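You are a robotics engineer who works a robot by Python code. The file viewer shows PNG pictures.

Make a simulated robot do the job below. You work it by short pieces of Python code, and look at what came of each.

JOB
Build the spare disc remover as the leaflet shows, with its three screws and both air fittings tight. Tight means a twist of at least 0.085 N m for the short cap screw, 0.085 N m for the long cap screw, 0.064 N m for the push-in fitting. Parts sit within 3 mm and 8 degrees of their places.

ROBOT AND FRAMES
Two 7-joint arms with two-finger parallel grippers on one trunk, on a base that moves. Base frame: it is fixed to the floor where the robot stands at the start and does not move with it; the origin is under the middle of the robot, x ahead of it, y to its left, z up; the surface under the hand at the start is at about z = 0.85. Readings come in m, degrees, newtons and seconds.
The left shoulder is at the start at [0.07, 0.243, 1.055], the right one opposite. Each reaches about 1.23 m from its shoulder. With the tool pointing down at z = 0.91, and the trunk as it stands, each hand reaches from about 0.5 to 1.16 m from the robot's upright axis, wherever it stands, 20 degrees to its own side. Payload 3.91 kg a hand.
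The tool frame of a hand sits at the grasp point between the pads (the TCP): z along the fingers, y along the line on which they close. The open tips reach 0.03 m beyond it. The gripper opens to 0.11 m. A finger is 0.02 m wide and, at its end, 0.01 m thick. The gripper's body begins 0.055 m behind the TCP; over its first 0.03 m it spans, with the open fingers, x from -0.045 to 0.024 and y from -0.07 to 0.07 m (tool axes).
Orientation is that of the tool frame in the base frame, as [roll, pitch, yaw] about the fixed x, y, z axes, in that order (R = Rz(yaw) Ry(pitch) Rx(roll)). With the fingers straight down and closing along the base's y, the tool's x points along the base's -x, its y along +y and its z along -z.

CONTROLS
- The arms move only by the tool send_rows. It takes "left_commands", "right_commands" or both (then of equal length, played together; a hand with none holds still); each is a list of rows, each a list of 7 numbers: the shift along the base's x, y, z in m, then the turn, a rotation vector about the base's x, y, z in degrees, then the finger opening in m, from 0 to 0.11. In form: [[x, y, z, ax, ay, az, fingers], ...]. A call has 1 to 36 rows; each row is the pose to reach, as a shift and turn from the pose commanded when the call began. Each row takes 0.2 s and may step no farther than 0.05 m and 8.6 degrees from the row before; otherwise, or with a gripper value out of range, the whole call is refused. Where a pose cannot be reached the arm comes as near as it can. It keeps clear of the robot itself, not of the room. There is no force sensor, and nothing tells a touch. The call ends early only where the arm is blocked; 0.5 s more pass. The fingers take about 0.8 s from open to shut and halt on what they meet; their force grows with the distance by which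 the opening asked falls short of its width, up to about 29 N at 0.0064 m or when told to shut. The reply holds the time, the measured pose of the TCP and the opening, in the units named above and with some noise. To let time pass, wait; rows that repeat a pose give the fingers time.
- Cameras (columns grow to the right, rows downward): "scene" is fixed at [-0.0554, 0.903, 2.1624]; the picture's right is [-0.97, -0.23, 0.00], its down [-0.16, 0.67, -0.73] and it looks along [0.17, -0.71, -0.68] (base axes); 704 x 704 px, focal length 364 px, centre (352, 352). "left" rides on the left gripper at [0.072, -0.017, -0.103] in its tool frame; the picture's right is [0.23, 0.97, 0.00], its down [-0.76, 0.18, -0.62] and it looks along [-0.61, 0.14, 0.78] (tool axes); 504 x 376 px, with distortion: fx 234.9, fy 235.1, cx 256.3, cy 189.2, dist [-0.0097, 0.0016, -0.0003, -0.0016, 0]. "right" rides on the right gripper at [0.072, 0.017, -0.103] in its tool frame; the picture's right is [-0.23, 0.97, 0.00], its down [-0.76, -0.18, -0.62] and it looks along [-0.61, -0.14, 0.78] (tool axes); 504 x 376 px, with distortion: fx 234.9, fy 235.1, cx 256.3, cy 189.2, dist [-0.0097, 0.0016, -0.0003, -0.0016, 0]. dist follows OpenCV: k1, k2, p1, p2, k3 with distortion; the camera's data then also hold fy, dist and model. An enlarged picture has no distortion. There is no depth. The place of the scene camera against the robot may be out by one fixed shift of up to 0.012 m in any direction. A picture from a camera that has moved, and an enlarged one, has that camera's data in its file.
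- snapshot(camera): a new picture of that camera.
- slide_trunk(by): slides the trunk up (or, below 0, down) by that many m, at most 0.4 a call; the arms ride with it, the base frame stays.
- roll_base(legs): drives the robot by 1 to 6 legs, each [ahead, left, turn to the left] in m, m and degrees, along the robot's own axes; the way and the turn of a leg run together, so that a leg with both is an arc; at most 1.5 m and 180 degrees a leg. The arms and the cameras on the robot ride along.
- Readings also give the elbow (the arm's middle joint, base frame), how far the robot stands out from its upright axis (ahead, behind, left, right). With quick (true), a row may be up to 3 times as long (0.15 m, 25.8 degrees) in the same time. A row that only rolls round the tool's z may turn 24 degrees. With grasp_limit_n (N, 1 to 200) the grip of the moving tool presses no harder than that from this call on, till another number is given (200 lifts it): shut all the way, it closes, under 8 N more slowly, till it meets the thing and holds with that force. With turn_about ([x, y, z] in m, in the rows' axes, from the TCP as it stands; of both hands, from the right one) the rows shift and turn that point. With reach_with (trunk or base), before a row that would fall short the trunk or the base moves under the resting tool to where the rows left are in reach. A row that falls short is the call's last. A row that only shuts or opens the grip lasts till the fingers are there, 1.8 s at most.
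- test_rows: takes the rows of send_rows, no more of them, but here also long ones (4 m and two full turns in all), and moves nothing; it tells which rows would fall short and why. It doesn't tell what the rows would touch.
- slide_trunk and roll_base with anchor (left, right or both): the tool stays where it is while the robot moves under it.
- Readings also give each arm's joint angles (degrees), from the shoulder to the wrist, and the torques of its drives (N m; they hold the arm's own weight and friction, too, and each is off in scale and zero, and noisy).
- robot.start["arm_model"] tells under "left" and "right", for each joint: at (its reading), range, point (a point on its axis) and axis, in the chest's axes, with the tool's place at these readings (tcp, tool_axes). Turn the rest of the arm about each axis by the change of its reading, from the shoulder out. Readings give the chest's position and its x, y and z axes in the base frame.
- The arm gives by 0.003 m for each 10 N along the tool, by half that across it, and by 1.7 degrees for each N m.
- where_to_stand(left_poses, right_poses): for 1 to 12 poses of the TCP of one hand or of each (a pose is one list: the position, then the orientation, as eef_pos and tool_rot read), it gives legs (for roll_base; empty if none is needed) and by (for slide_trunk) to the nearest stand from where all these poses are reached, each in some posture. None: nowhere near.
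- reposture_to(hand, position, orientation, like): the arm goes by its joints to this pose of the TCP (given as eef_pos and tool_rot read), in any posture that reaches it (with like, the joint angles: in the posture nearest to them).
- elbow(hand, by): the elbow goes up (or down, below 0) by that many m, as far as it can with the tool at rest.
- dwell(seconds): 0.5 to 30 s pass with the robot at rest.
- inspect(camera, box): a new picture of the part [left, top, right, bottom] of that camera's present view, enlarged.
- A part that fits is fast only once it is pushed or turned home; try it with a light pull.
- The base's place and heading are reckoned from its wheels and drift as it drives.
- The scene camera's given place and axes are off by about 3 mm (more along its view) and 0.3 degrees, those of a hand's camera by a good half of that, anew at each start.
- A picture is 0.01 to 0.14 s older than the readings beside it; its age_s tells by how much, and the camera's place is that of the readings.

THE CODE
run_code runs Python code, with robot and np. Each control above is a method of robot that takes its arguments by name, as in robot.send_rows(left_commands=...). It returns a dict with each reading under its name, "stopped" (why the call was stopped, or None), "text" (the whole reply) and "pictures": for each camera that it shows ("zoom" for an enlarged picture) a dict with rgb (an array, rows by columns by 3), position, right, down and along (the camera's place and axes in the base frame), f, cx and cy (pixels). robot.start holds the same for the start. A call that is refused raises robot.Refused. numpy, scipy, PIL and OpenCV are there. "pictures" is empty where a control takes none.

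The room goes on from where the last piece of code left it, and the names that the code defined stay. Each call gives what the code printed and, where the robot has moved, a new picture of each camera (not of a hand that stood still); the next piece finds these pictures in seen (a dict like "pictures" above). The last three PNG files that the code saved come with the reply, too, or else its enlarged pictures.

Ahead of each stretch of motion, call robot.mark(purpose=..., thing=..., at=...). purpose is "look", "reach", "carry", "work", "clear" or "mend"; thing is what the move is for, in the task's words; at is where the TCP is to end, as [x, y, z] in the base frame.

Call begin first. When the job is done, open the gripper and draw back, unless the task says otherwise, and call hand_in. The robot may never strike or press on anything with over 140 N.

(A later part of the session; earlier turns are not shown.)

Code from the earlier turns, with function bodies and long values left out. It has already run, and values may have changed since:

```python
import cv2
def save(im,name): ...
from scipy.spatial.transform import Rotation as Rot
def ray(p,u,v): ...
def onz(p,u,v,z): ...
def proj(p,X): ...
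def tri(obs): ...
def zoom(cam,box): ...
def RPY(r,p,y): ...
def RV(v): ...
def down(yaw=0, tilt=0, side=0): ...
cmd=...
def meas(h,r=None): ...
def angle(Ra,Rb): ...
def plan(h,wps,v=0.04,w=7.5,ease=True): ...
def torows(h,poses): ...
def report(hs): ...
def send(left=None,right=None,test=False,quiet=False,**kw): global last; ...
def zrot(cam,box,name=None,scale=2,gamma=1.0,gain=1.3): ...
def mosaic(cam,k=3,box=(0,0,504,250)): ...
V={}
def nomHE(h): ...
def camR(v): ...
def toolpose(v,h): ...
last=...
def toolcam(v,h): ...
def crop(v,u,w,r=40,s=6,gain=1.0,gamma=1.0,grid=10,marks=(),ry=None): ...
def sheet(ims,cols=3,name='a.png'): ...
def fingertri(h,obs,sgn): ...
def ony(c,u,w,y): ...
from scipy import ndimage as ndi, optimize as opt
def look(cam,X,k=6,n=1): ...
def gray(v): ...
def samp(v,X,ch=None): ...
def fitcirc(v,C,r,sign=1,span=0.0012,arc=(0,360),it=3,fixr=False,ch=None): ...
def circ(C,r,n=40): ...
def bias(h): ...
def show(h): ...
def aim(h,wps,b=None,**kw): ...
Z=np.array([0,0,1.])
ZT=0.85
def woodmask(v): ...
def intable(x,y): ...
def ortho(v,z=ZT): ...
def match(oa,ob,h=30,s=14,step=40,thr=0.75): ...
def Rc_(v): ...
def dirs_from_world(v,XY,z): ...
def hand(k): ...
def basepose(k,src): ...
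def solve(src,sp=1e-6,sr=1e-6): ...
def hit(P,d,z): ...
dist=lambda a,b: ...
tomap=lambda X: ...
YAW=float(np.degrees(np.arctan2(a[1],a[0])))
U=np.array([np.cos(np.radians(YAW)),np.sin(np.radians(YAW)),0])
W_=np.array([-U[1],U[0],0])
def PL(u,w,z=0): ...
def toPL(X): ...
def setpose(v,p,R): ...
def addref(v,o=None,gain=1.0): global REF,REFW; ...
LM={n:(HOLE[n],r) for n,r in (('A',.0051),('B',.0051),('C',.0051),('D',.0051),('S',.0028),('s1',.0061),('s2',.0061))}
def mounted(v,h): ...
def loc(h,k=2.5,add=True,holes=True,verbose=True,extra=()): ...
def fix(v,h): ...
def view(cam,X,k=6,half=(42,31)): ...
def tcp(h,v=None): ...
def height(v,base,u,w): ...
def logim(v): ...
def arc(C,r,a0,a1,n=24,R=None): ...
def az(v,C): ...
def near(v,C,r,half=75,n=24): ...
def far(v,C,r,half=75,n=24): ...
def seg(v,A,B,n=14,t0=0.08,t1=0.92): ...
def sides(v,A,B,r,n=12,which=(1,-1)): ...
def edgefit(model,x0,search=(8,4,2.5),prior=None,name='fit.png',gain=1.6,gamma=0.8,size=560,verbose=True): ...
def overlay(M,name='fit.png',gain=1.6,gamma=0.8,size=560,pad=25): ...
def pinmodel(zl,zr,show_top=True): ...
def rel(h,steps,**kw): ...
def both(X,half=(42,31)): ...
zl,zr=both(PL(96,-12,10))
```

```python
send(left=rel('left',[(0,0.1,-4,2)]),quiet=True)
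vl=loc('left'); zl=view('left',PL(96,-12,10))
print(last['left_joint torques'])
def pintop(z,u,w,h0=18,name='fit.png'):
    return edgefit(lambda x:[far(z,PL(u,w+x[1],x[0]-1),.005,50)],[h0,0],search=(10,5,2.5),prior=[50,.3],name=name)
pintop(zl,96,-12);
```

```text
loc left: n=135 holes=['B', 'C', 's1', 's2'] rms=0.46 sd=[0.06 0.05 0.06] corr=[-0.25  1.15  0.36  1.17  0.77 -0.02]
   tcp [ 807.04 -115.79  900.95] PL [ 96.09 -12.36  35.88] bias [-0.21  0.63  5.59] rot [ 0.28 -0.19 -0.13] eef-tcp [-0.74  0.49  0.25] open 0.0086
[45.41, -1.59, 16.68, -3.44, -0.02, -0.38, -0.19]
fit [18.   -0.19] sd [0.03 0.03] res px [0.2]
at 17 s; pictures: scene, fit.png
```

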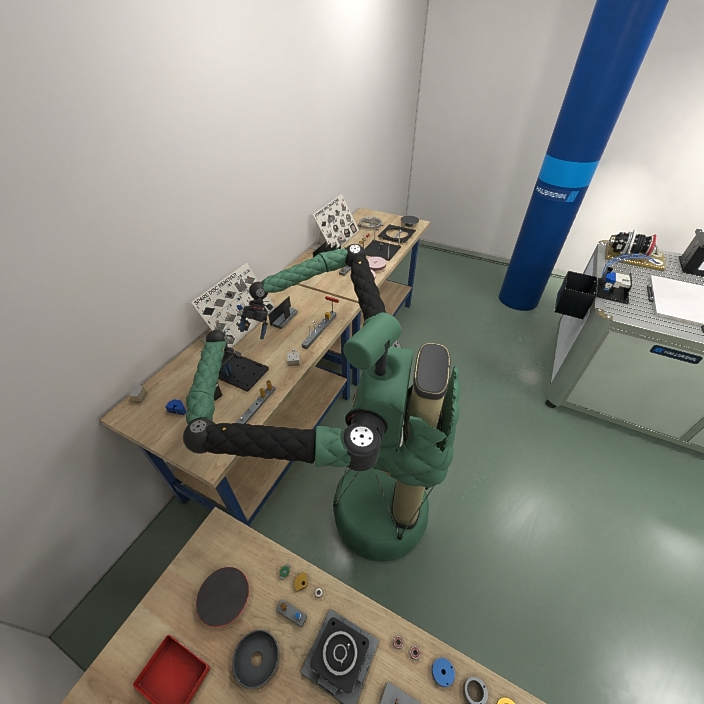

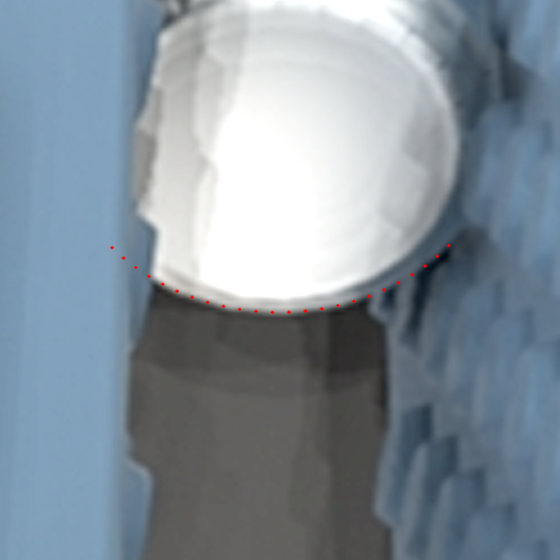

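```python
from scipy.spatial.transform import Slerp
def flow(h,wps,b=None,vmax=44.,acc=16.,wmax=8.0,rnd=25.):
    """wps: (true pos|None, true R|None, opening|None[, speed mm/row on the leg that ends there]); rounded corners, eased speed"""
    db,dR=b if b is not None else bias(h)
    P=[cmd[h][0].copy()];Rs=[cmd[h][1]];Os=[cmd[h][2]];S=[]
    for wp in wps:
        P.append(P[-1] if wp[0] is None else np.array(wp[0],float)-db); Rs.append(Rs[-1] if wp[1] is None else dR.T@wp[1]); Os.append(Os[-1] if wp[2] is None else wp[2]); S.append(wp[3] if len(wp)>3 else vmax)
    P=np.array(P); n=len(P)-1; L=np.linalg.norm(np.diff(P,axis=0),axis=1)*1000
    sl=Slerp(np.arange(n+1),Rot.from_matrix(np.array(Rs)))
    ts=np.linspace(0,n,n*200+1); Q=np.stack([np.interp(ts,np.arange(n+1),P[:,i]) for i in range(3)],1)
    for i in range(1,n):
        if L[i-1]<1e-6 or L[i]<1e-6: continue
        r=min(rnd,0.45*L[i-1],0.45*L[i]); a,c=r/L[i-1],r/L[i]
        A=P[i]+(P[i-1]-P[i])*a; C=P[i]+(P[i+1]-P[i])*c
        for k in np.nonzero((ts>i-a)&(ts<i+c))[0]:
            s=0.5*(ts[k]-i+a)/a if ts[k]<i else 0.5+0.5*(ts[k]-i)/c
            Q[k]=(1-s)**2*A+2*s*(1-s)*P[i]+s*s*C
    RR=sl(ts); dr=np.degrees((RR[1:]*RR[:-1].inv()).magnitude()); dp=np.linalg.norm(np.diff(Q,axis=0),axis=1)*1000
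    OO=np.interp(ts,np.arange(n+1),Os); lim=np.array(S,float)[np.minimum(ts[:-1].astype(int),n-1)]
    ds=np.maximum.reduce([dp,dr*vmax/wmax*0.5,np.abs(np.diff(OO))*300])+1e-6
    vl_=ds/np.maximum.reduce([dp/lim,dr/wmax,np.abs(np.diff(OO))/0.028,ds/vmax])
    v=np.r_[3.,np.minimum(vl_[:-1],vl_[1:]),3.]
    for k in range(1,len(v)): v[k]=min(v[k],np.sqrt(v[k-1]**2+2*acc*ds[k-1]))
    for k in range(len(v)-2,-1,-1): v[k]=min(v[k],np.sqrt(v[k+1]**2+2*acc*ds[k]))
    T=np.r_[0,np.cumsum(ds/np.minimum((v[1:]+v[:-1])/2,vl_))]; N=int(np.ceil(T[-1]-0.05))
    tt=np.interp(np.arange(1,N+1)*T[-1]/N,T,ts); tt[-1]=n
    return [(np.array([np.interp(t,ts,Q[:,i]) for i in range(3)]),sl(t).as_matrix(),float(np.interp(t,ts,OO))) for t in tt]
def grip(h,o,n=1,d=(0,0,0)):
    return [(cmd[h][0]+(d[0]*U+d[1]*W_+d[2]*Z)/1000,cmd[h][1],o)]*n
def seq(h,*fs):
    """chains row lists, each planned from the end of the one before"""
    keep=cmd[h]; out=[]
    try:
        for f in fs:
            r=f(); out+=r; cmd[h]=[r[-1][0],r[-1][1],r[-1][2]]
    finally: cmd[h]=keep
    return out
RL=down(YAW)
BR=(np.array([.7,.8,1.1])/1000,RV([.2,0,-.17])); BP=(np.array([.1,1.0,1.1])/1000,RV([.26,-.03,-.14]))
def to_pin(uw,w):
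    g=PL(-135.1,w,37.3)
    robot.mark(purpose='clear',thing='dowel pin',at=PL(*uw,62).tolist())
    send(left=grip('left',0.022,1,(0,0,3.5)),quiet=True)
    robot.mark(purpose='reach',thing='dowel pin',at=g.tolist())
    send(left=flow('left',[(PL(uw[0],uw[1],70),RL,.022),(PL(uw[0]-90,uw[1]+25,80),RL,.022),(g+Z*.04,RL,.022),(g,RL,.022,14)],BR),quiet=True)
    loc('left'); z=view('left',PL(-135.1,w,15))
    x=edgefit(lambda x:[far(z,PL(x[0],x[1],18.4),.005,85)]+sides(z,PL(x[0],x[1],3),PL(x[0],x[1],16),.005),[-135.1,w],search=(10,5,2.5))
    d=x-toPL(tcp('left')[0])[:2]; print('pin - tcp',d); return d
d=to_pin((96,-12),120.1)
```

```text
loc left: n=400 holes=[] rms=0.28 sd=[0.08 0.09 0.09] corr=[-0.51  0.5  -0.35  0.29 -0.6   0.73]
   tcp [611.09  67.62 903.65] PL [-137.22  120.29   38.58] bias [-1.32  1.48  2.38] rot [ 0.13  0.01 -0.12] eef-tcp [-0.79 -0.22 -1.75] open 0.0224
fit [-135.22  119.15] sd [0.02 0.01] res px [0.0, 0.0, 0.0]
pin - tcp [ 1.9955 -1.1424]
at 20 s; pictures: scene, left, fit.png
```

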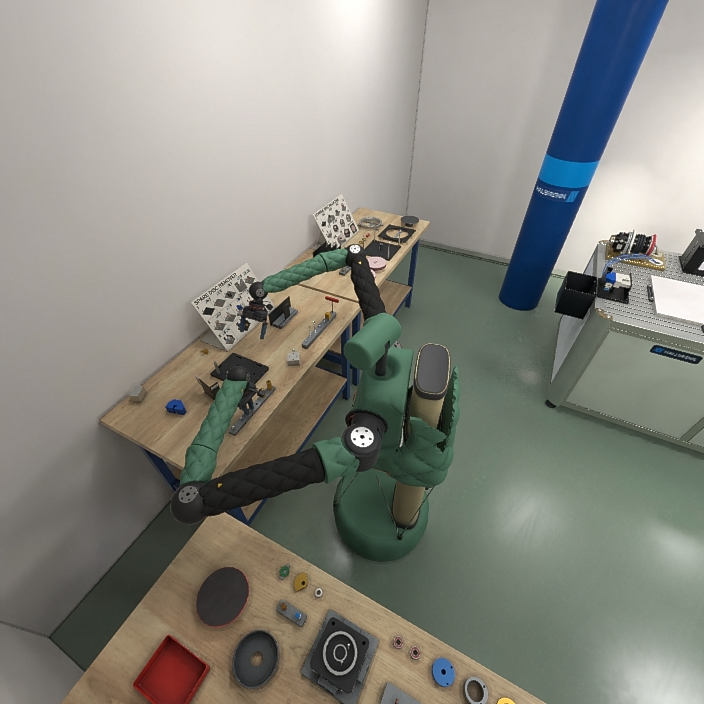

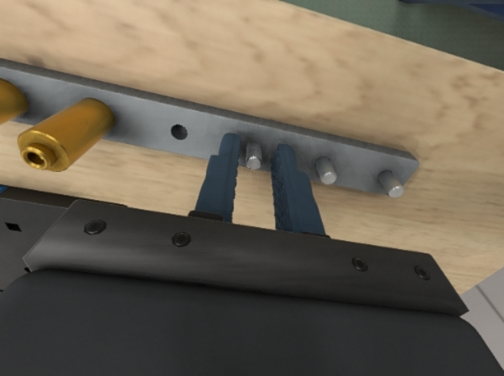

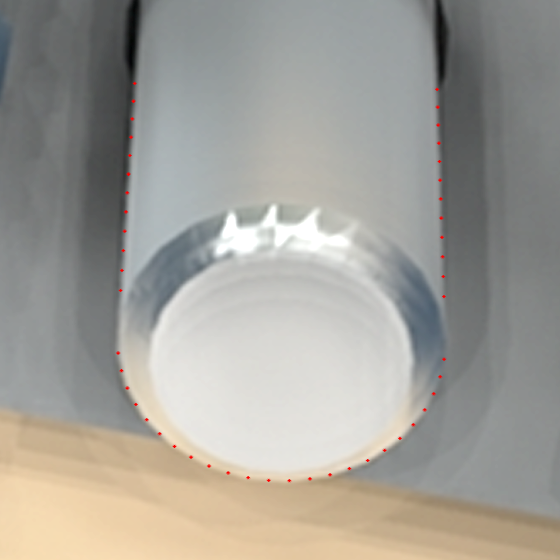

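```python
def carry_pin(d,uw):
    p,_=tcp('left'); q=toPL(p); b=bias('left'); g=PL(q[0]+d[0],q[1]+d[1],37.3)
    send(left=seq('left',lambda:aim('left',[(g,RL,0.014,1)],b),lambda:grip('left',0,1)),quiet=True); print('grip',last['left_opening'])
    robot.mark(purpose='carry',thing='dowel pin',at=PL(*uw,36).tolist())
    t=PL(uw[0]+0.35,uw[1],47.5+3)
    def blend(rows,b0,b1):
        n=len(rows); return [(p+(b0[0]-b1[0])*np.clip((i+1-3)/(n-6),0,1),R,o) for i,(p,R,o) in enumerate(rows)]
    rows=flow('left',[(g+Z*.014,RL,0,8),(g+Z*.05,RL,0),(PL(uw[0]-50,uw[1]+18,88),RL,0),(PL(uw[0]+.35,uw[1],78),RL,0),(t,RL,0,14)],b)
    send(left=blend(rows,b,BP),quiet=True)
    zl,zr=both(PL(*uw,10))
    return edgefit(pinmodel(zl,zr),[*uw,3,30,0],search=(12,6,2.5),prior=[50,50,50,50,.3])
x=carry_pin(d,(64,-12))
```

```text
grip 0.0086
loc left: n=175 holes=['B', 'S', 's1', 's2'] rms=0.51 sd=[0.07 0.06 0.05] corr=[ 0.22 -0.01 -0.52  1.76  0.48  0.85]
   tcp [ 776.27 -108.17  915.58] PL [ 64.4  -12.12  50.51] bias [0.12 0.87 1.11] rot [ 0.2   0.09 -0.09] eef-tcp [-0.47  0.07 -0.68] open 0.0086
loc right: n=400 holes=['s1', 's2'] rms=0.35 sd=[0.05 0.05 0.05] corr=[-0.02 -0.2  -1.07  0.98 -0.75  0.84]
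   tcp [ 731.42 -291.56 1018.23] PL [  63.56 -200.92  153.16] bias [-0.76  1.33  1.43] rot [ 0.51 -0.    0.2 ] eef-tcp [-0.92 -0.94  0.07] open 0.1101
fit [ 63.73 -11.99   2.86  29.66   0.25] sd [0.02 0.02 0.04 0.2  0.15] res px [0.0, 0.0, 0.5, 1.2, 0.0, 0.3]
at 24 s; pictures: scene, left, fit.png
```

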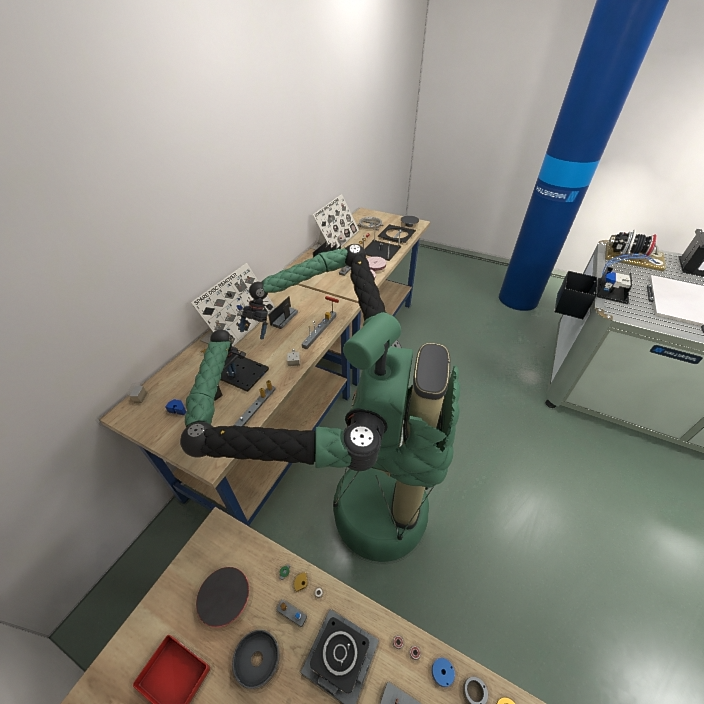

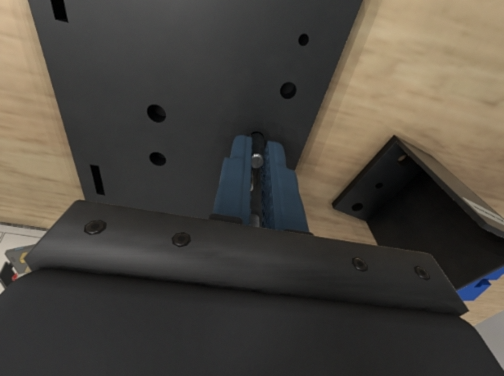

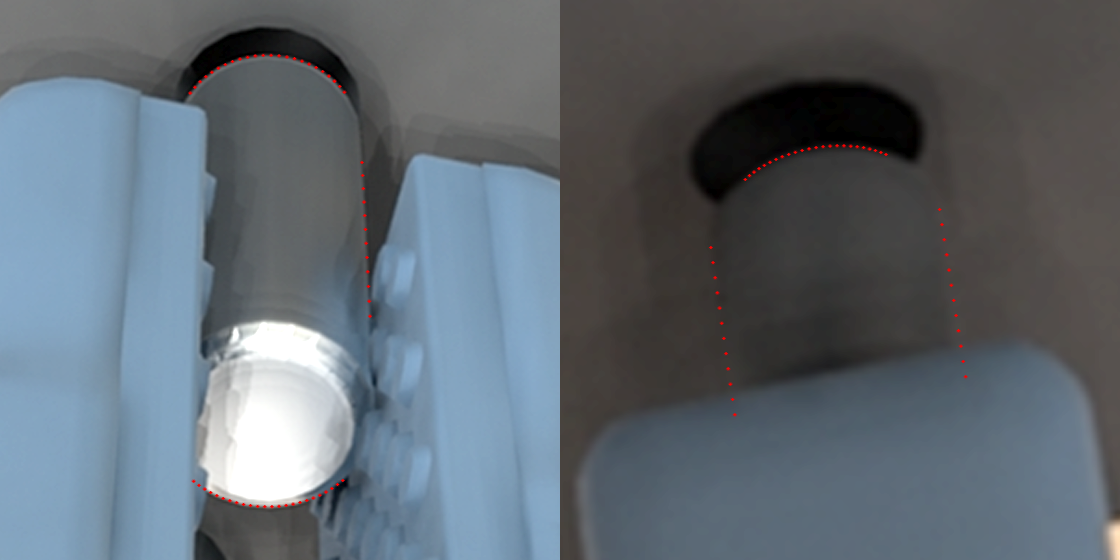

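```python
def push_pin(x,uw):
    du,dw=uw[0]-x[0],uw[1]-x[1]; assert max(abs(du),abs(dw))<1.5
    robot.mark(purpose='work',thing='dowel pin',at=PL(*uw,35.6).tolist())
    send(left=rel('left',[(du,dw,-x[2]+0.8,1),(du,dw,-x[2]-2,1),(du,dw,-x[2]-12,2),(du,dw,-x[2]-16.3,1)]),quiet=True)
    loc('left'); y=pintop(view('left',PL(*uw,12)),*uw,name='top.png'); assert abs(y[0]-18)<0.5
push_pin(x,(64,-12))
BR=(np.array([-1.3,1.5,2.4])/1000,RV([.15,0,-.13]))
d=to_pin((64,-12),169.2)
```

```text
loc left: n=131 holes=['B', 'S', 's1', 's2'] rms=0.95 sd=[0.07 0.06 0.05] corr=[ 0.28  0.12 -0.16  2.16  0.2   0.76]
   tcp [ 776.61 -108.2   900.81] PL [ 64.74 -12.08  35.74] bias [0.2 0.9 5.5] rot [ 0.08 -0.12 -0.06] eef-tcp [-1.31 -0.2   0.19] open 0.0086
fit [18.44 -0.07] sd [0.02 0.03] res px [0.1]
loc left: n=400 holes=['A'] rms=0.26 sd=[0.07 0.08 0.08] corr=[-1.2   0.82  0.59  0.21 -0.58  2.04]
   tcp [625.14 114.45 901.77] PL [-134.49  169.1    36.71] bias [-0.73  1.26  1.81] rot [ 0.07 -0.13 -0.05] eef-tcp [ 0.86  0.65 -0.77] open 0.0223
fit [-135.16  169.2 ] sd [0.02 0.01] res px [0.0, 0.0, 0.0]
pin - tcp [-0.6668  0.1002]
at 29 s; pictures: scene, left, top.png, fit.png
```

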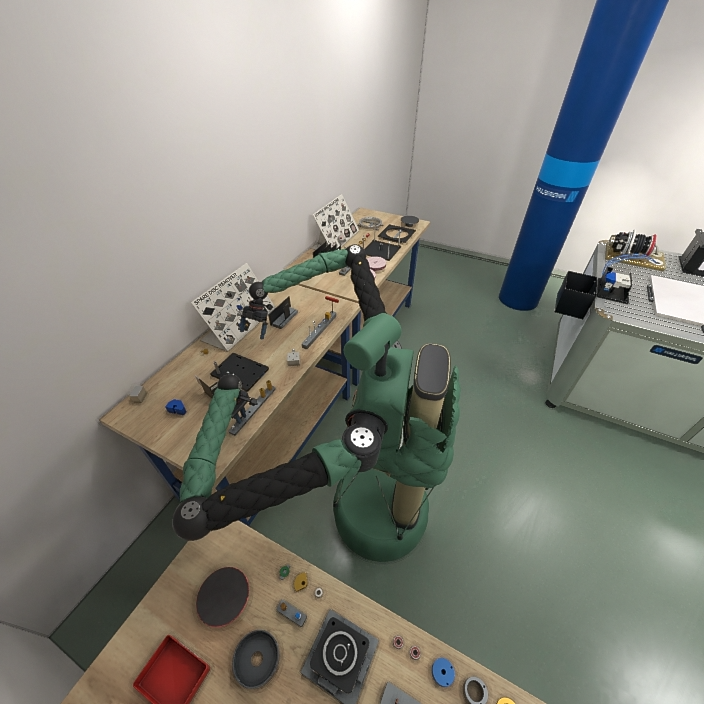

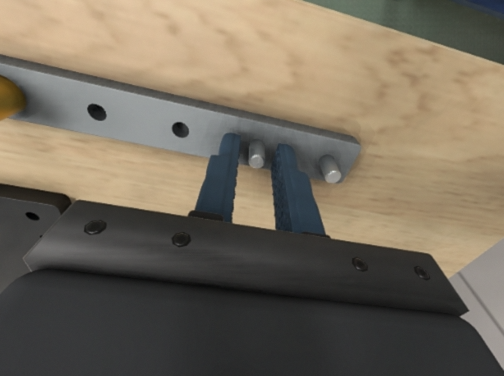

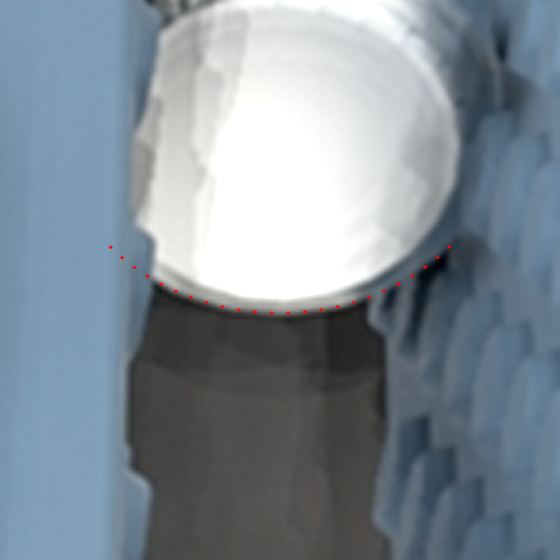

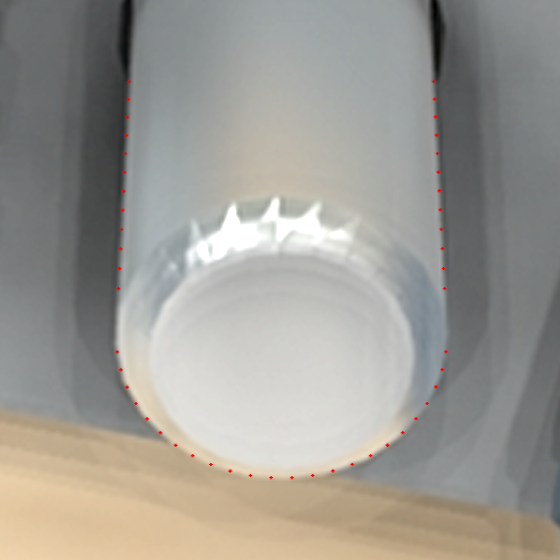

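```python
LM.pop('C');LM.pop('D')
x=carry_pin(d,(28,0))
```

```text
grip 0.0086
loc left: n=357 holes=['A', 'S', 's1', 's2'] rms=0.40 sd=[0.07 0.05 0.06] corr=[-1.14 -0.47  0.68  1.2  -2.2  -0.11]
   tcp [744.42 -88.18 914.9 ] PL [28.77 -0.12 49.83] bias [0.48 0.79 0.43] rot [ 0.08 -0.21  0.01] eef-tcp [-0.42  0.18 -0.4 ] open 0.0086
loc right: n=400 holes=['A', 's1', 's2'] rms=0.31 sd=[0.05 0.05 0.05] corr=[-0.12 -0.41 -1.1   1.26 -0.83  0.87]
   tcp [ 731.31 -291.66 1018.23] PL [  63.48 -201.04  153.16] bias [-0.86  1.23  1.43] rot [ 0.53 -0.    0.2 ] eef-tcp [-0.81 -0.84  0.07] open 0.1101
fit [28.34 -0.04  1.8  29.79  0.13] sd [0.02 0.02 0.03 0.16 0.12] res px [0.0, 0.0, 0.2, 0.7, 0.1, 0.0]
at 32 s; pictures: scene, left, fit.png
```

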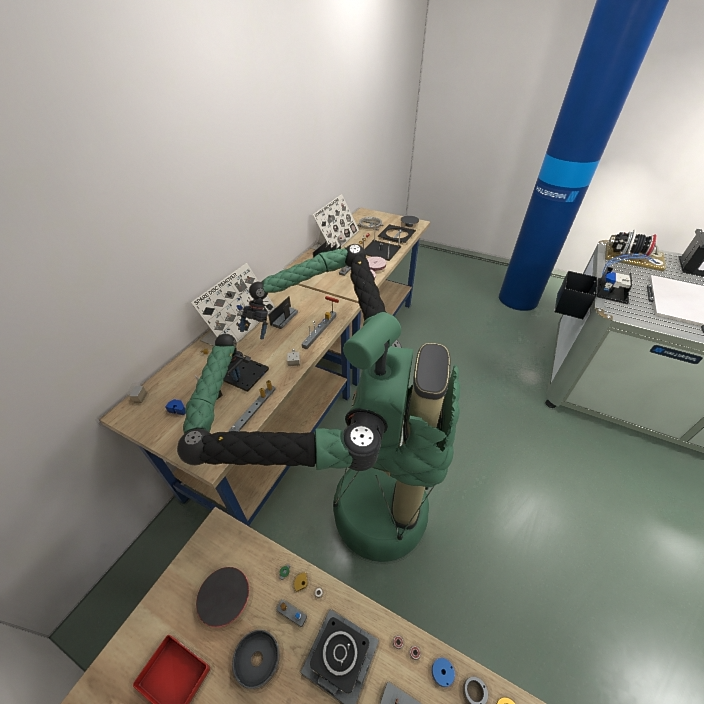

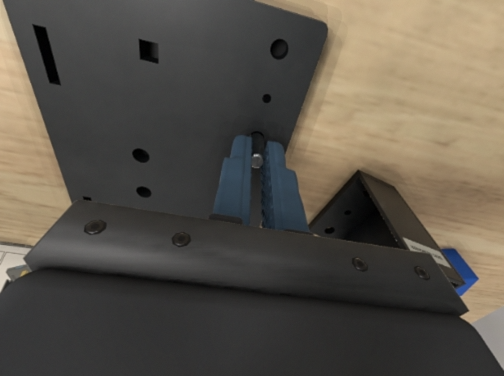

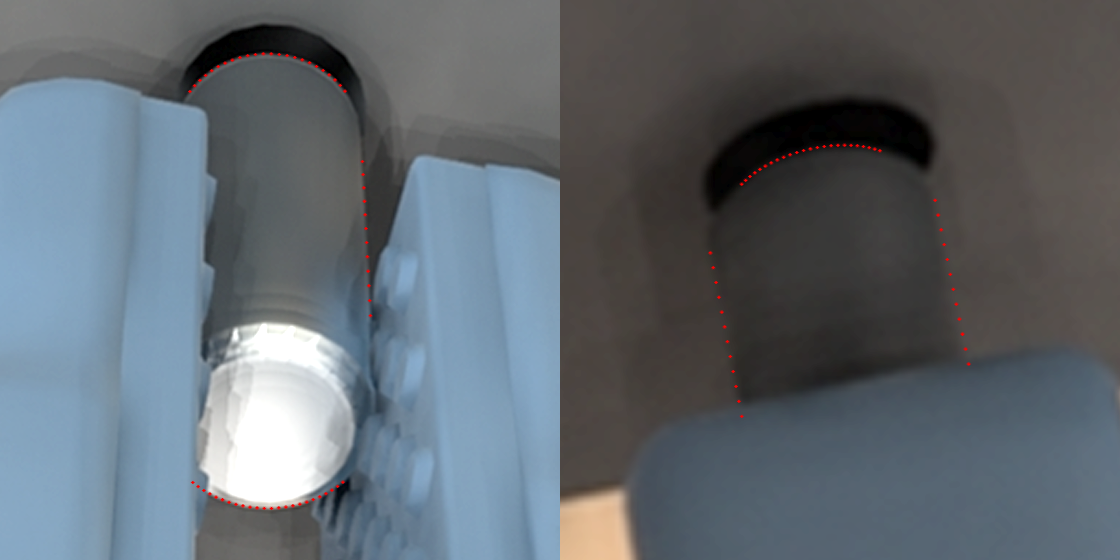

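```python
V['brkL1']=view('left',PL(60,120,30),4,(100,70)); V['brkR1']=view('right',PL(95,110,30),6,(55,45))
push_pin(x,(28,0)); LM.pop('B')
BR=(np.array([-.8,1.3,1.6])/1000,RV([.1,-.1,-.05]))
d=to_pin((28,0),219.2)
x=carry_pin(d,(-28,0))
```

```text
loc left: n=284 holes=['A', 'S', 's1', 's2'] rms=0.92 sd=[0.06 0.06 0.06] corr=[0.58 0.11 0.6  1.02 0.21 1.38]
   tcp [743.66 -87.93 901.35] PL [27.97 -0.05 36.28] bias [0.03 0.92 4.98] rot [ 0.05 -0.39  0.03] eef-tcp [-0.46  0.83 -1.05] open 0.0086
fit [17.6   0.14] sd [0.03 0.03] res px [0.1]
loc left: n=400 holes=[] rms=0.25 sd=[0.07 0.09 0.08] corr=[-0.33 -0.33  0.96 -0.29 -0.24  1.31]
   tcp [635.89 163.28 902.82] PL [-135.43  219.09   37.75] bias [-1.14  1.27  2.05] rot [ 0.21 -0.21  0.05] eef-tcp [-0.09 -1.28 -0.62] open 0.0213
fit [-135.16  219.26] sd [0.02 0.01] res px [0.0, 0.0, 0.0]
pin - tcp [0.2745 0.1691]
grip 0.0086
loc left: n=400 holes=[] rms=0.33 sd=[0.08 0.09 0.1 ] corr=[-0.02 -0.07 -0.02  1.49 -1.22 -0.14]
   tcp [689.07 -75.11 914.6 ] PL [-28.11  -0.32  49.53] bias [-0.42  0.79  0.13] rot [ 0.25 -0.15 -0.17] eef-tcp [-1.17  0.01  0.2 ] open 0.0086
loc right: n=400 holes=['s1', 's2'] rms=0.40 sd=[0.05 0.06 0.05] corr=[ 0.1  -0.29 -1.21  1.05 -0.55  0.79]
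   tcp [ 731.32 -291.55 1018.29] PL [  63.47 -200.94  153.22] bias [-0.85  1.33  1.49] rot [0.51 0.01 0.2 ] eef-tcp [-1.02 -0.95  0.11] open 0.1101
fit [-28.68  -0.24   1.23  32.96  -0.09] sd [0.02 0.02 0.03 0.18 0.13] res px [0.0, 0.0, 0.1, 0.3, 1.3, 0.2]
at 42 s; pictures: scene, left, top.png, fit.png
```

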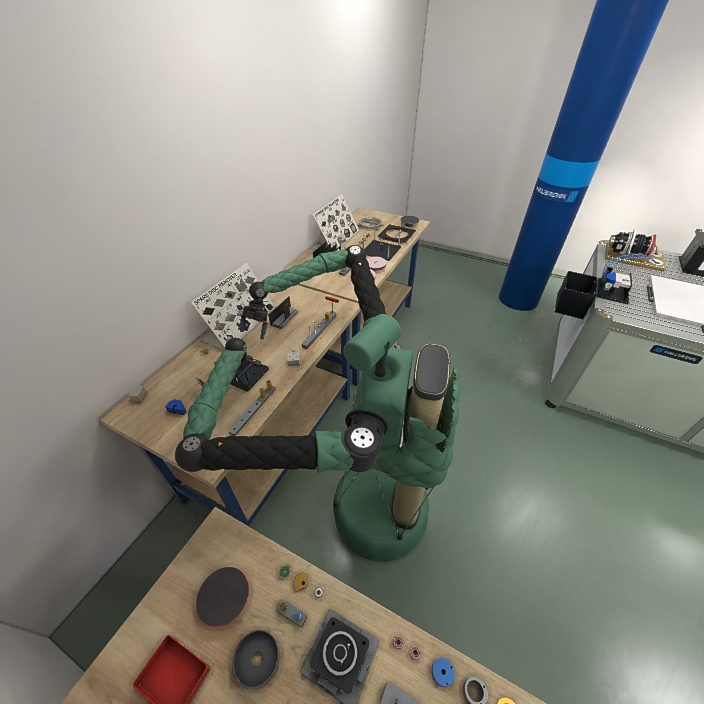

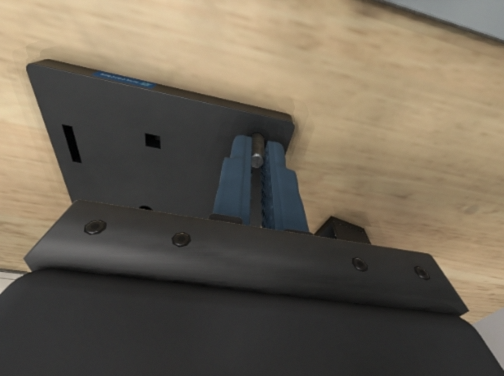

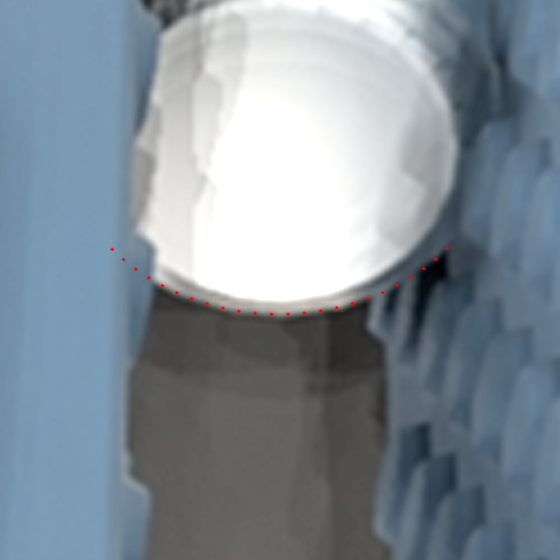

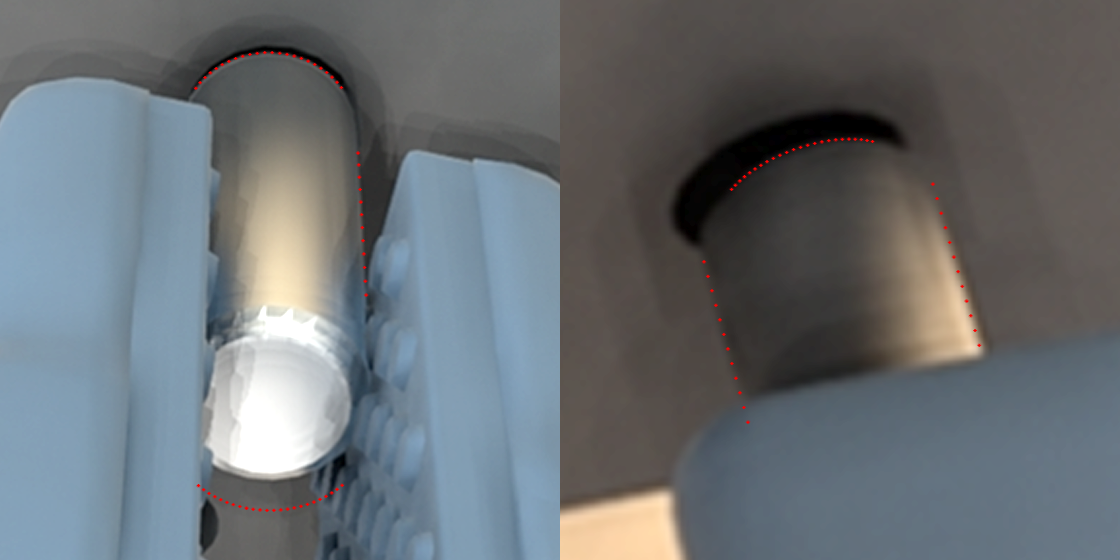

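```python
push_pin(x,(-28,0)); LM.pop('A')
def enh(v,gain=2.0,gamma=0.7,grid=50):
    im=np.clip(255*(v['rgb']/255.*gain)**gamma,0,255).astype(np.uint8).copy()
    for g in range(0,im.shape[1],grid): cv2.line(im,(g,0),(g,6),(255,255,0),1); (g%(2*grid)==0) and cv2.putText(im,str(g),(g-12,18),0,0.4,(255,255,0),1)
    for g in range(0,im.shape[0],grid): cv2.line(im,(0,g),(6,g),(255,255,0),1); (g%(2*grid)==0) and cv2.putText(im,str(g),(8,g+4),0,0.4,(255,255,0),1)
    return im
save(enh(V['brkL1']),'a.png'); save(enh(V['brkR1']),'b.png'); save(crop(V['L0'],590,500,130,3,2,0.7),'c.png')
```

```text
loc left: n=400 holes=[] rms=0.29 sd=[0.07 0.08 0.08] corr=[-0.87  0.39  0.19 -0.7   0.36  2.5 ]
   tcp [690.2  -74.91 901.42] PL [-27.06   0.14  36.35] bias [-0.01  0.92  4.48] rot [ 0.22 -0.08 -0.18] eef-tcp [-0.6   0.61  0.68] open 0.0086
fit [18.54 -0.38] sd [0.05 0.05] res px [0.6]
Traceback (most recent call last):
  File "code37", line 1, in <module>
    push_pin(x,(-28,0)); LM.pop('A')
    ~~~~~~~~^^^^^^^^^^^
  File "code34", line 6, in push_pin
    loc('left'); y=pintop(view('left',PL(*uw,12)),*uw,name='top.png'); assert abs(y[0]-18)<0.5
                                                                              ^^^^^^^^^^^^^^^^
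AssertionError
at 43 s; pictures: scene, left, top.png
```

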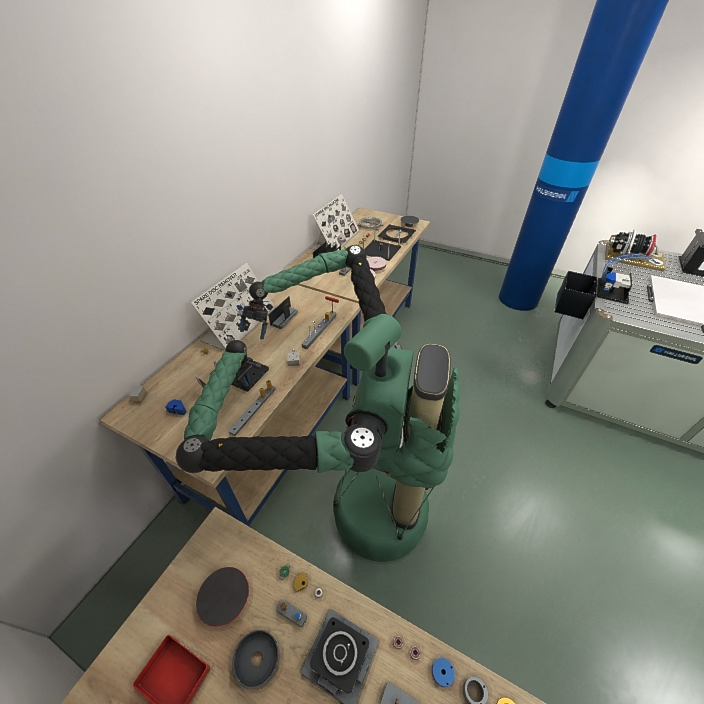

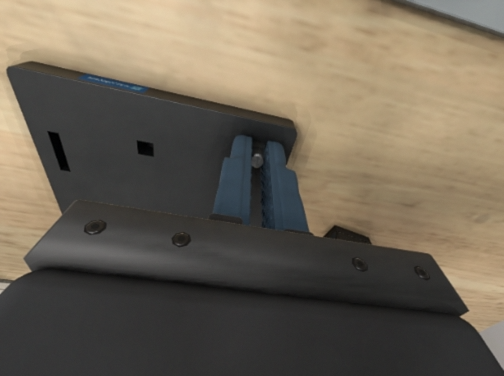

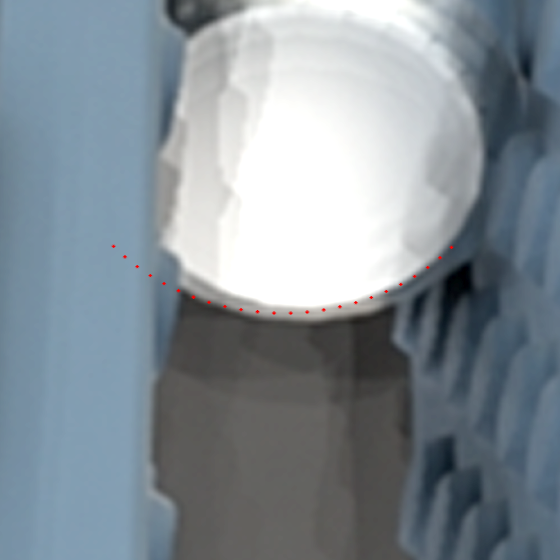

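```python
LM.pop('A')
def enh(v,gain=2.0,gamma=0.7,grid=50):
    im=np.clip(255*(v['rgb']/255.*gain)**gamma,0,255).astype(np.uint8).copy()
    for g in range(0,im.shape[1],grid): cv2.line(im,(g,0),(g,6),(255,255,0),1); (g%(2*grid)==0) and cv2.putText(im,str(g),(g-12,18),0,0.4,(255,255,0),1)
    for g in range(0,im.shape[0],grid): cv2.line(im,(0,g),(6,g),(255,255,0),1); (g%(2*grid)==0) and cv2.putText(im,str(g),(8,g+4),0,0.4,(255,255,0),1)
    return im
save(enh(V['brkL1']),'a.png'); save(enh(V['R2h'],2.5),'b.png'); save(crop(V['L0'],590,500,130,3,2,0.7),'c.png')
```

```text
at 43 s; pictures: a.png, b.png, c.png
```

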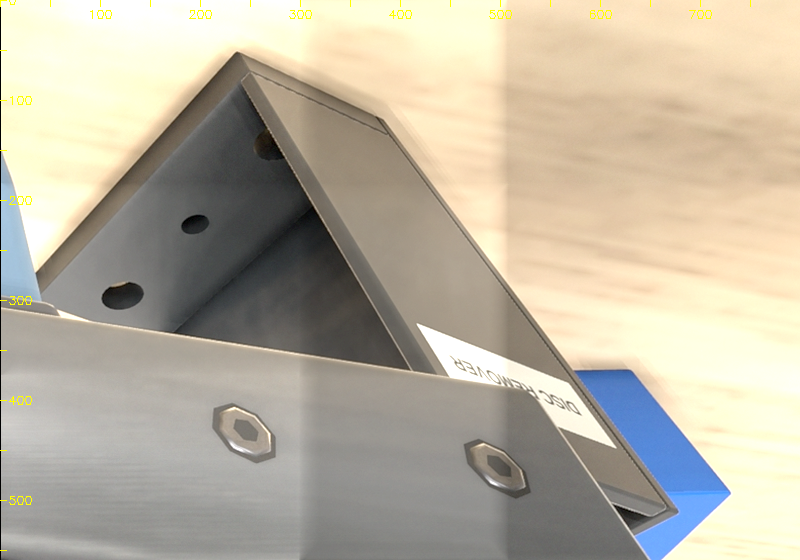

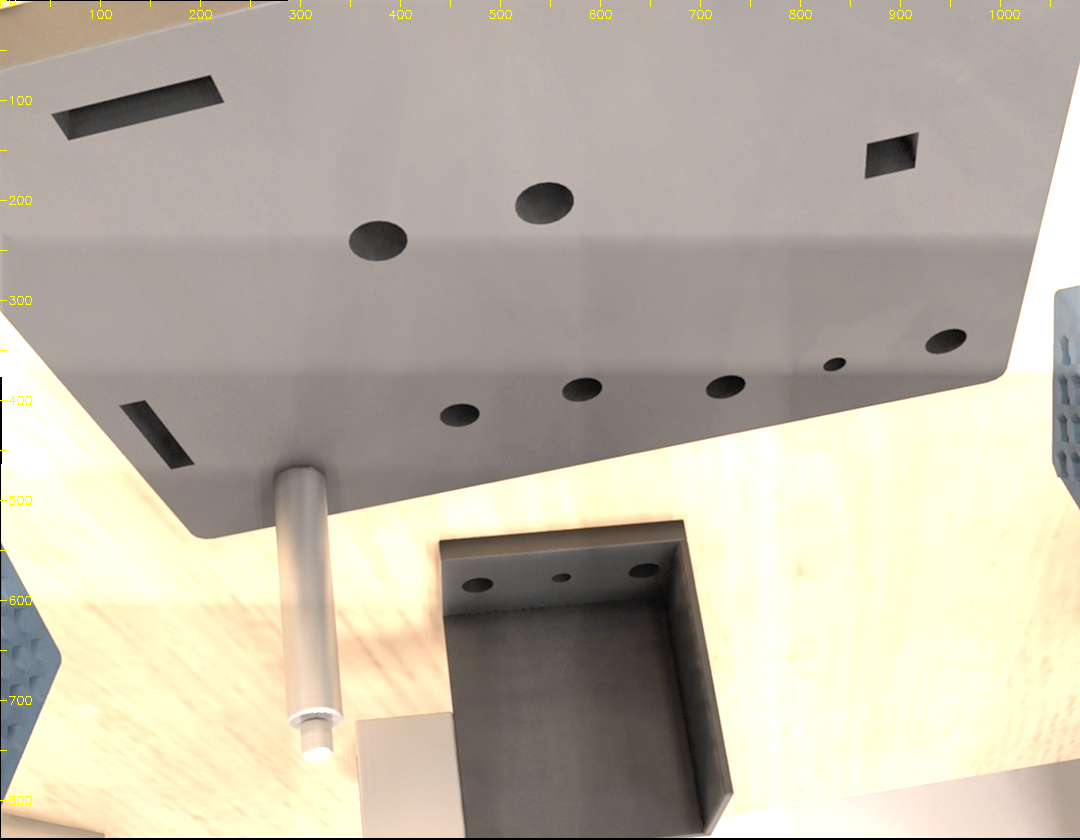

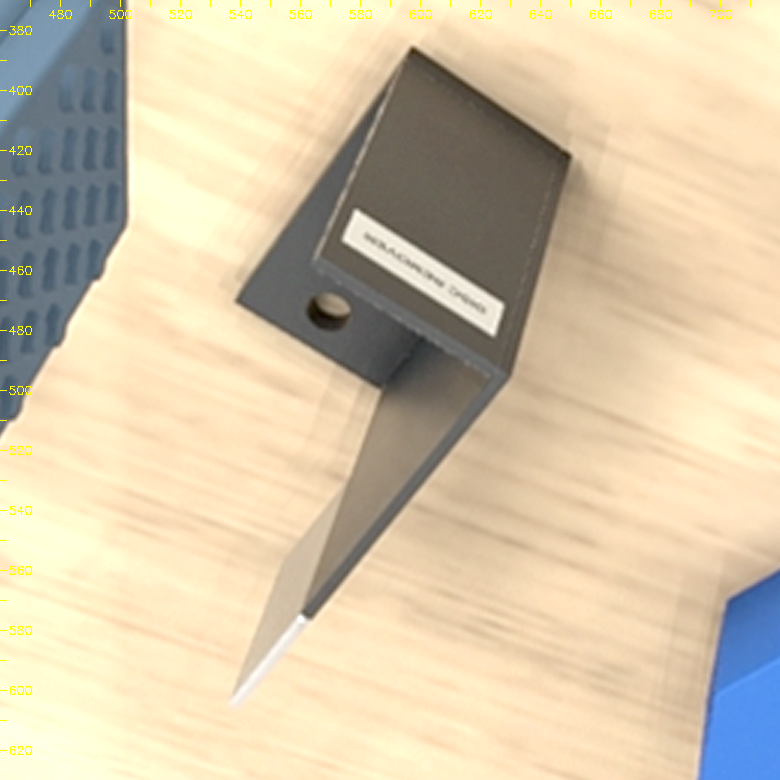

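```python
a,b,c=V['brkL1'],V['R2h'],V['L0']
P3=lambda *o:(toPL(tri(o)[0]),round(max(tri(o)[1])*1000,2))
print('S',P3((a,195,224),(b,561,577)),'B',P3((a,123,295),(b,477,584),(c,569,473.5)))
print('foot NR bottom',P3((a,236,52),(b,683,520),(c,597,385.5)),'foot FR top',P3((b,441,558),(c,538,470)))
print('top corner',P3((a,680,511),(b,711,834),(c,629.5,494)),'top NR',P3((b,733,793),(c,564,457)))
print('foot NL bottom',toPL(onz(c,651,422,ZT)),'wall far top',toPL(onz(c,562,575,ZT+.095)),'blade top',toPL(onz(c,537,604,ZT+.095)))
def frame(u,w,z,yaw):
    R=RV([0,0,YAW+yaw]); o=PL(u,w,z); return lambda a,b,c:o+R@np.array([a,b,c],float)/1000
def brk(x,vs=None):
    u,w,yaw,tf,a0,a1,b0,b1,H,t=x; F=frame(u,w,-15.07,yaw); M=[]
    for v in (a,b): M+=[(v,arc(F(0,0,tf),.0028,0,345)),(v,arc(F(28,0,tf),.0052,0,345))]
    M+=[seg(b,F(a0,b0,0),F(a1,b0,0)),seg(b,F(a0,b0,tf),F(a1,b0,tf)),seg(b,F(a0,b0,tf),F(a0,b0,H)),seg(b,F(a0,b0,H),F(a0,b1,H)),seg(b,F(a0,b1,H),F(10,b1,H)),seg(b,F(a1,b1-t,12),F(a1,b1-t,40)),seg(b,F(a1,b0,tf),F(a1,b1-t,tf))]
    M+=[seg(a,F(a0,b0,0),F(a1,b0,0)),seg(a,F(a0,b0,0),F(a0,b1,0)),seg(a,F(a0,b1,0),F(a0,b1,H))]
    M+=[seg(c,F(a0,b0,0),F(a0,b1,0)),seg(c,F(a0,b1,0),F(a0,b1,H)),seg(c,F(a0,b1,H),F(a1,b1,H)),seg(c,F(a0,b1-t,H),F(a1,b1-t,H),t0=.2),seg(c,F(a1,b0,tf),F(a1,b1-t,tf)),seg(c,F(a0,b0,tf),F(a1,b0,tf))]
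    return M
```

```text
S (array([ 86.72, 102.72,  -7.01]), 0.13) B (array([113.89,  96.35,  -7.05]), 0.3)
foot NR bottom (array([ 43.96,  93.11, -14.17]), 0.18) foot FR top (array([121.26,  75.45,  -7.88]), 0.07)
top corner (array([ 52.7 , 134.03,  79.86]), 0.29) top NR (array([44.41, 92.42, 80.32]), 0.7)
foot NL bottom [ 53.81 135.03 -15.07] wall far top [129.83 115.76  79.93] blade top [161.31 107.92  79.93]
at 43 s; pictures: none, as the robot has not moved
```

```python
xb=edgefit(brk,[86.72,102.72,-13.2,8,-40,40,-18.8,23,95,3],search=(5,3,2),gain=2.2,gamma=0.7,size=500)
F=frame(*xb[:2],-15.07,xb[2]); Ri=RV([0,0,YAW+xb[2]]).T
toB=lambda X:(Ri@(X-F(0,0,0))*1000).round(1)
print('blade top',toB(onz(c,537,604,ZT+.095)))
def onplane(v,u,w,P0,n): o,d=ray(v,u,w); return o+d*((P0-o)@n)/(d@n)
print('blade low',toB(onplane(b,357,721,F(0,21,0),Ri[1])),toB(onplane(b,452,713,F(0,21,0),Ri[1])))
for n,C in (('B',F(28,0,xb[3])),('S',F(0,0,xb[3]))):
    for v in (a,b):
        C2,r2,e=fitcirc(v,C,.0052 if n=='B' else .003,span=0.001); print(n,toB(C2),r2*2000)
```

```text
fit [ 86.79 102.67 -12.77   8.16 -39.8   39.75 -18.49  23.82  94.99   2.76] sd [0.05 0.06 0.06 0.04 0.05 0.06 0.07 0.09 0.07 0.1 ] res px [1.0, 0.0, 0.5, 0.0, 0.8, 0.0, 0.5, 0.0, 1.0, 0.2, 0.0, 0.1, 0.5, 0.3, 0.3, 0.2, 0.2, 0.0, 0.3, 0.7]
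blade top [71.5 21.6 95. ]
blade low [71.8 21.  44. ] [40.1 21.  44.4]
B [28.1  0.1  8.2] 10.439744269229662
B [27.9  0.   8.2] 10.446384138853512
S [0.1 0.  8.2] 6.437901359030563
S [-0.1 -0.   8.2] 6.435434315048912
at 43 s; pictures: fit.png
```

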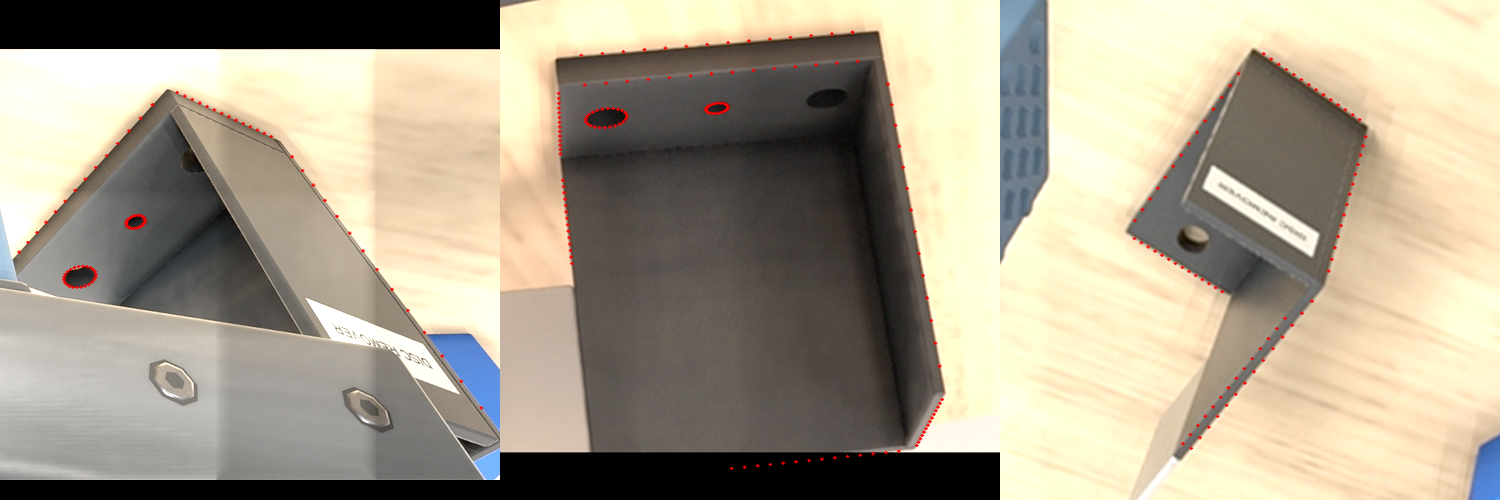

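```python
Rb=down(YAW+xb[2]); g=F(0,22.4,80); print(toPL(g))
robot.mark(purpose='clear',thing='dowel pin',at=PL(-28,0,80).tolist())
send(left=grip('left',0.024,1,(0,0,3.5)),quiet=True)
robot.mark(purpose='reach',thing='bracket',at=g.tolist())
B0=(np.array([.2,1.0,1.0])/1000,RV([.2,-.1,-.1]))
send(left=flow('left',[(PL(-28,0,85),RL,.028),(PL(10,45,135),down(YAW-5),.03),(g+Z*.068,Rb,.03),(g,Rb,.03,22)],B0),quiet=True)
vl=loc('left'); vr=loc('right')
print('tcp in bracket frame',toB(tcp('left')[0]))
zl=view('left',F(0,10,50),4,(80,70)); save(enh(zl),'a.png')
```

```text
[ 91.74 124.52  64.93]
loc left: n=400 holes=[] rms=0.40 sd=[0.08 0.13 0.1 ] corr=[-1.1   1.73  1.18 -0.33  0.81  0.92]
   tcp [834.78  19.06 930.06] PL [ 91.61 125.24  64.99] bias [0.25 1.74 1.06] rot [ 0.03 -0.11 -0.12] eef-tcp [-0.48 -0.16 -0.66] open 0.0299
loc right: n=400 holes=['s1', 's2'] rms=0.35 sd=[0.05 0.05 0.05] corr=[-0.07 -0.39  0.91 -0.93  1.26  1.01]
   tcp [ 731.36 -291.45 1018.43] PL [  63.47 -200.82  153.36] bias [-0.82  1.44  1.63] rot [ 0.52 -0.01  0.21] eef-tcp [-0.96 -0.85  0.07] open 0.1101
tcp in bracket frame [-0.3 23.1 80.1]
at 47 s; pictures: scene, left, a.png
```

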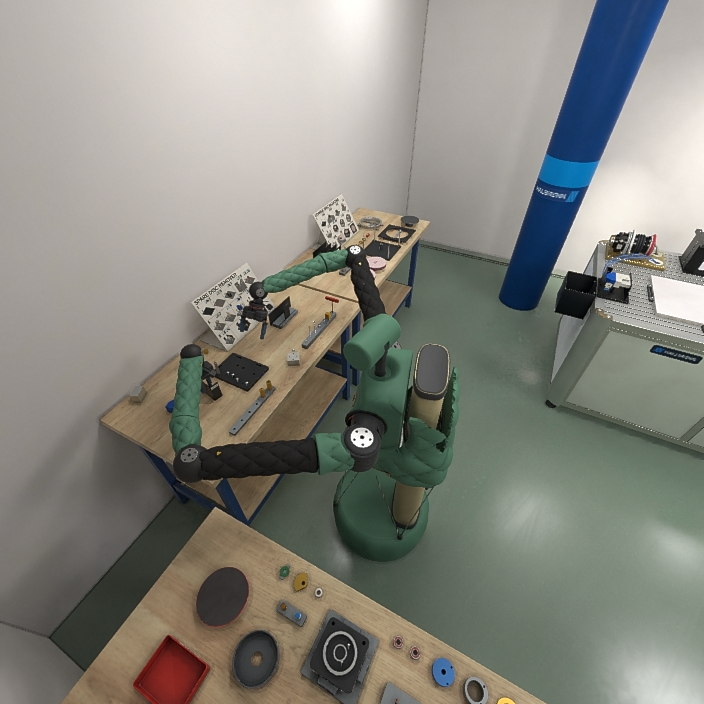

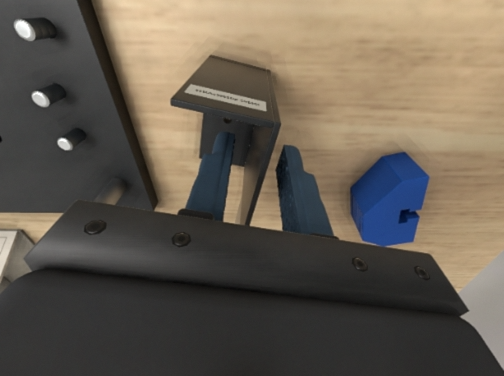

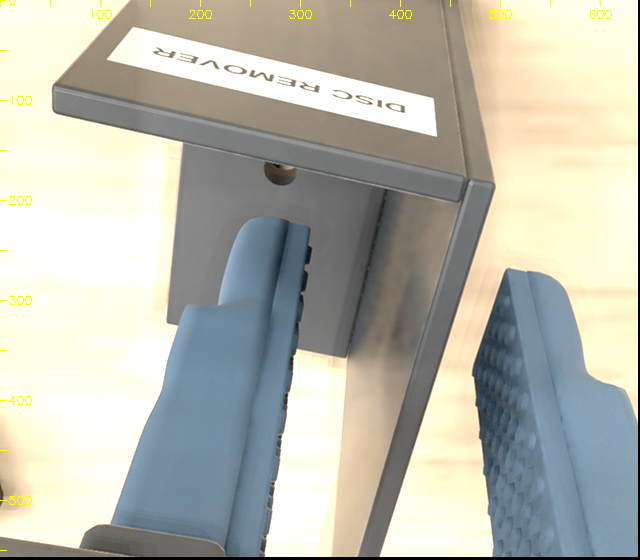

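```python
V['blueL1']=view('left',[.925,.12,.87],6,(55,60))
b0=bias('left')
send(left=seq('left',lambda:aim('left',[(g,Rb,0.012,1)],b0),lambda:grip('left',0,1)),quiet=True); print('grip',last['left_opening'])
t=PL(0,22.5,100.8)
robot.mark(purpose='carry',thing='bracket',at=PL(0,22.5,80).tolist())
send(left=flow('left',[(g+Z*.052,Rb,0,22),(t+Z*.014,RL,0,34),(t,RL,0,10)],B0,rnd=14),quiet=True)
vl=loc('left'); vr=loc('right')
zl=view('left',PL(0,5,60),4,(80,70)); zr=view('right',PL(0,0,25),6,(60,40)); save(enh(zl),'a.png'); save(enh(zr,2.5),'b.png')
```

```text
grip 0.0027
loc left: n=400 holes=['s1', 's2'] rms=0.28 sd=[0.07 0.08 0.07] corr=[-0.15  0.67  0.39 -0.19 -1.22 -0.29]
   tcp [722.44 -59.06 966.7 ] PL [  0.6   23.07 101.63] bias [0.92 1.42 1.83] rot [-0.04  0.13 -0.32] eef-tcp [-0.44  0.46  0.1 ] open 0.0027
loc right: n=400 holes=['s1', 's2'] rms=0.34 sd=[0.05 0.07 0.06] corr=[-0.14 -0.17  1.1  -1.19  1.08  1.01]
   tcp [ 731.66 -291.24 1018.07] PL [  63.72 -200.55  153.  ] bias [-0.52  1.65  1.27] rot [0.5  0.02 0.21] eef-tcp [-0.46 -1.06  1.03] open 0.1101
at 50 s; pictures: scene, left, a.png, b.png
```

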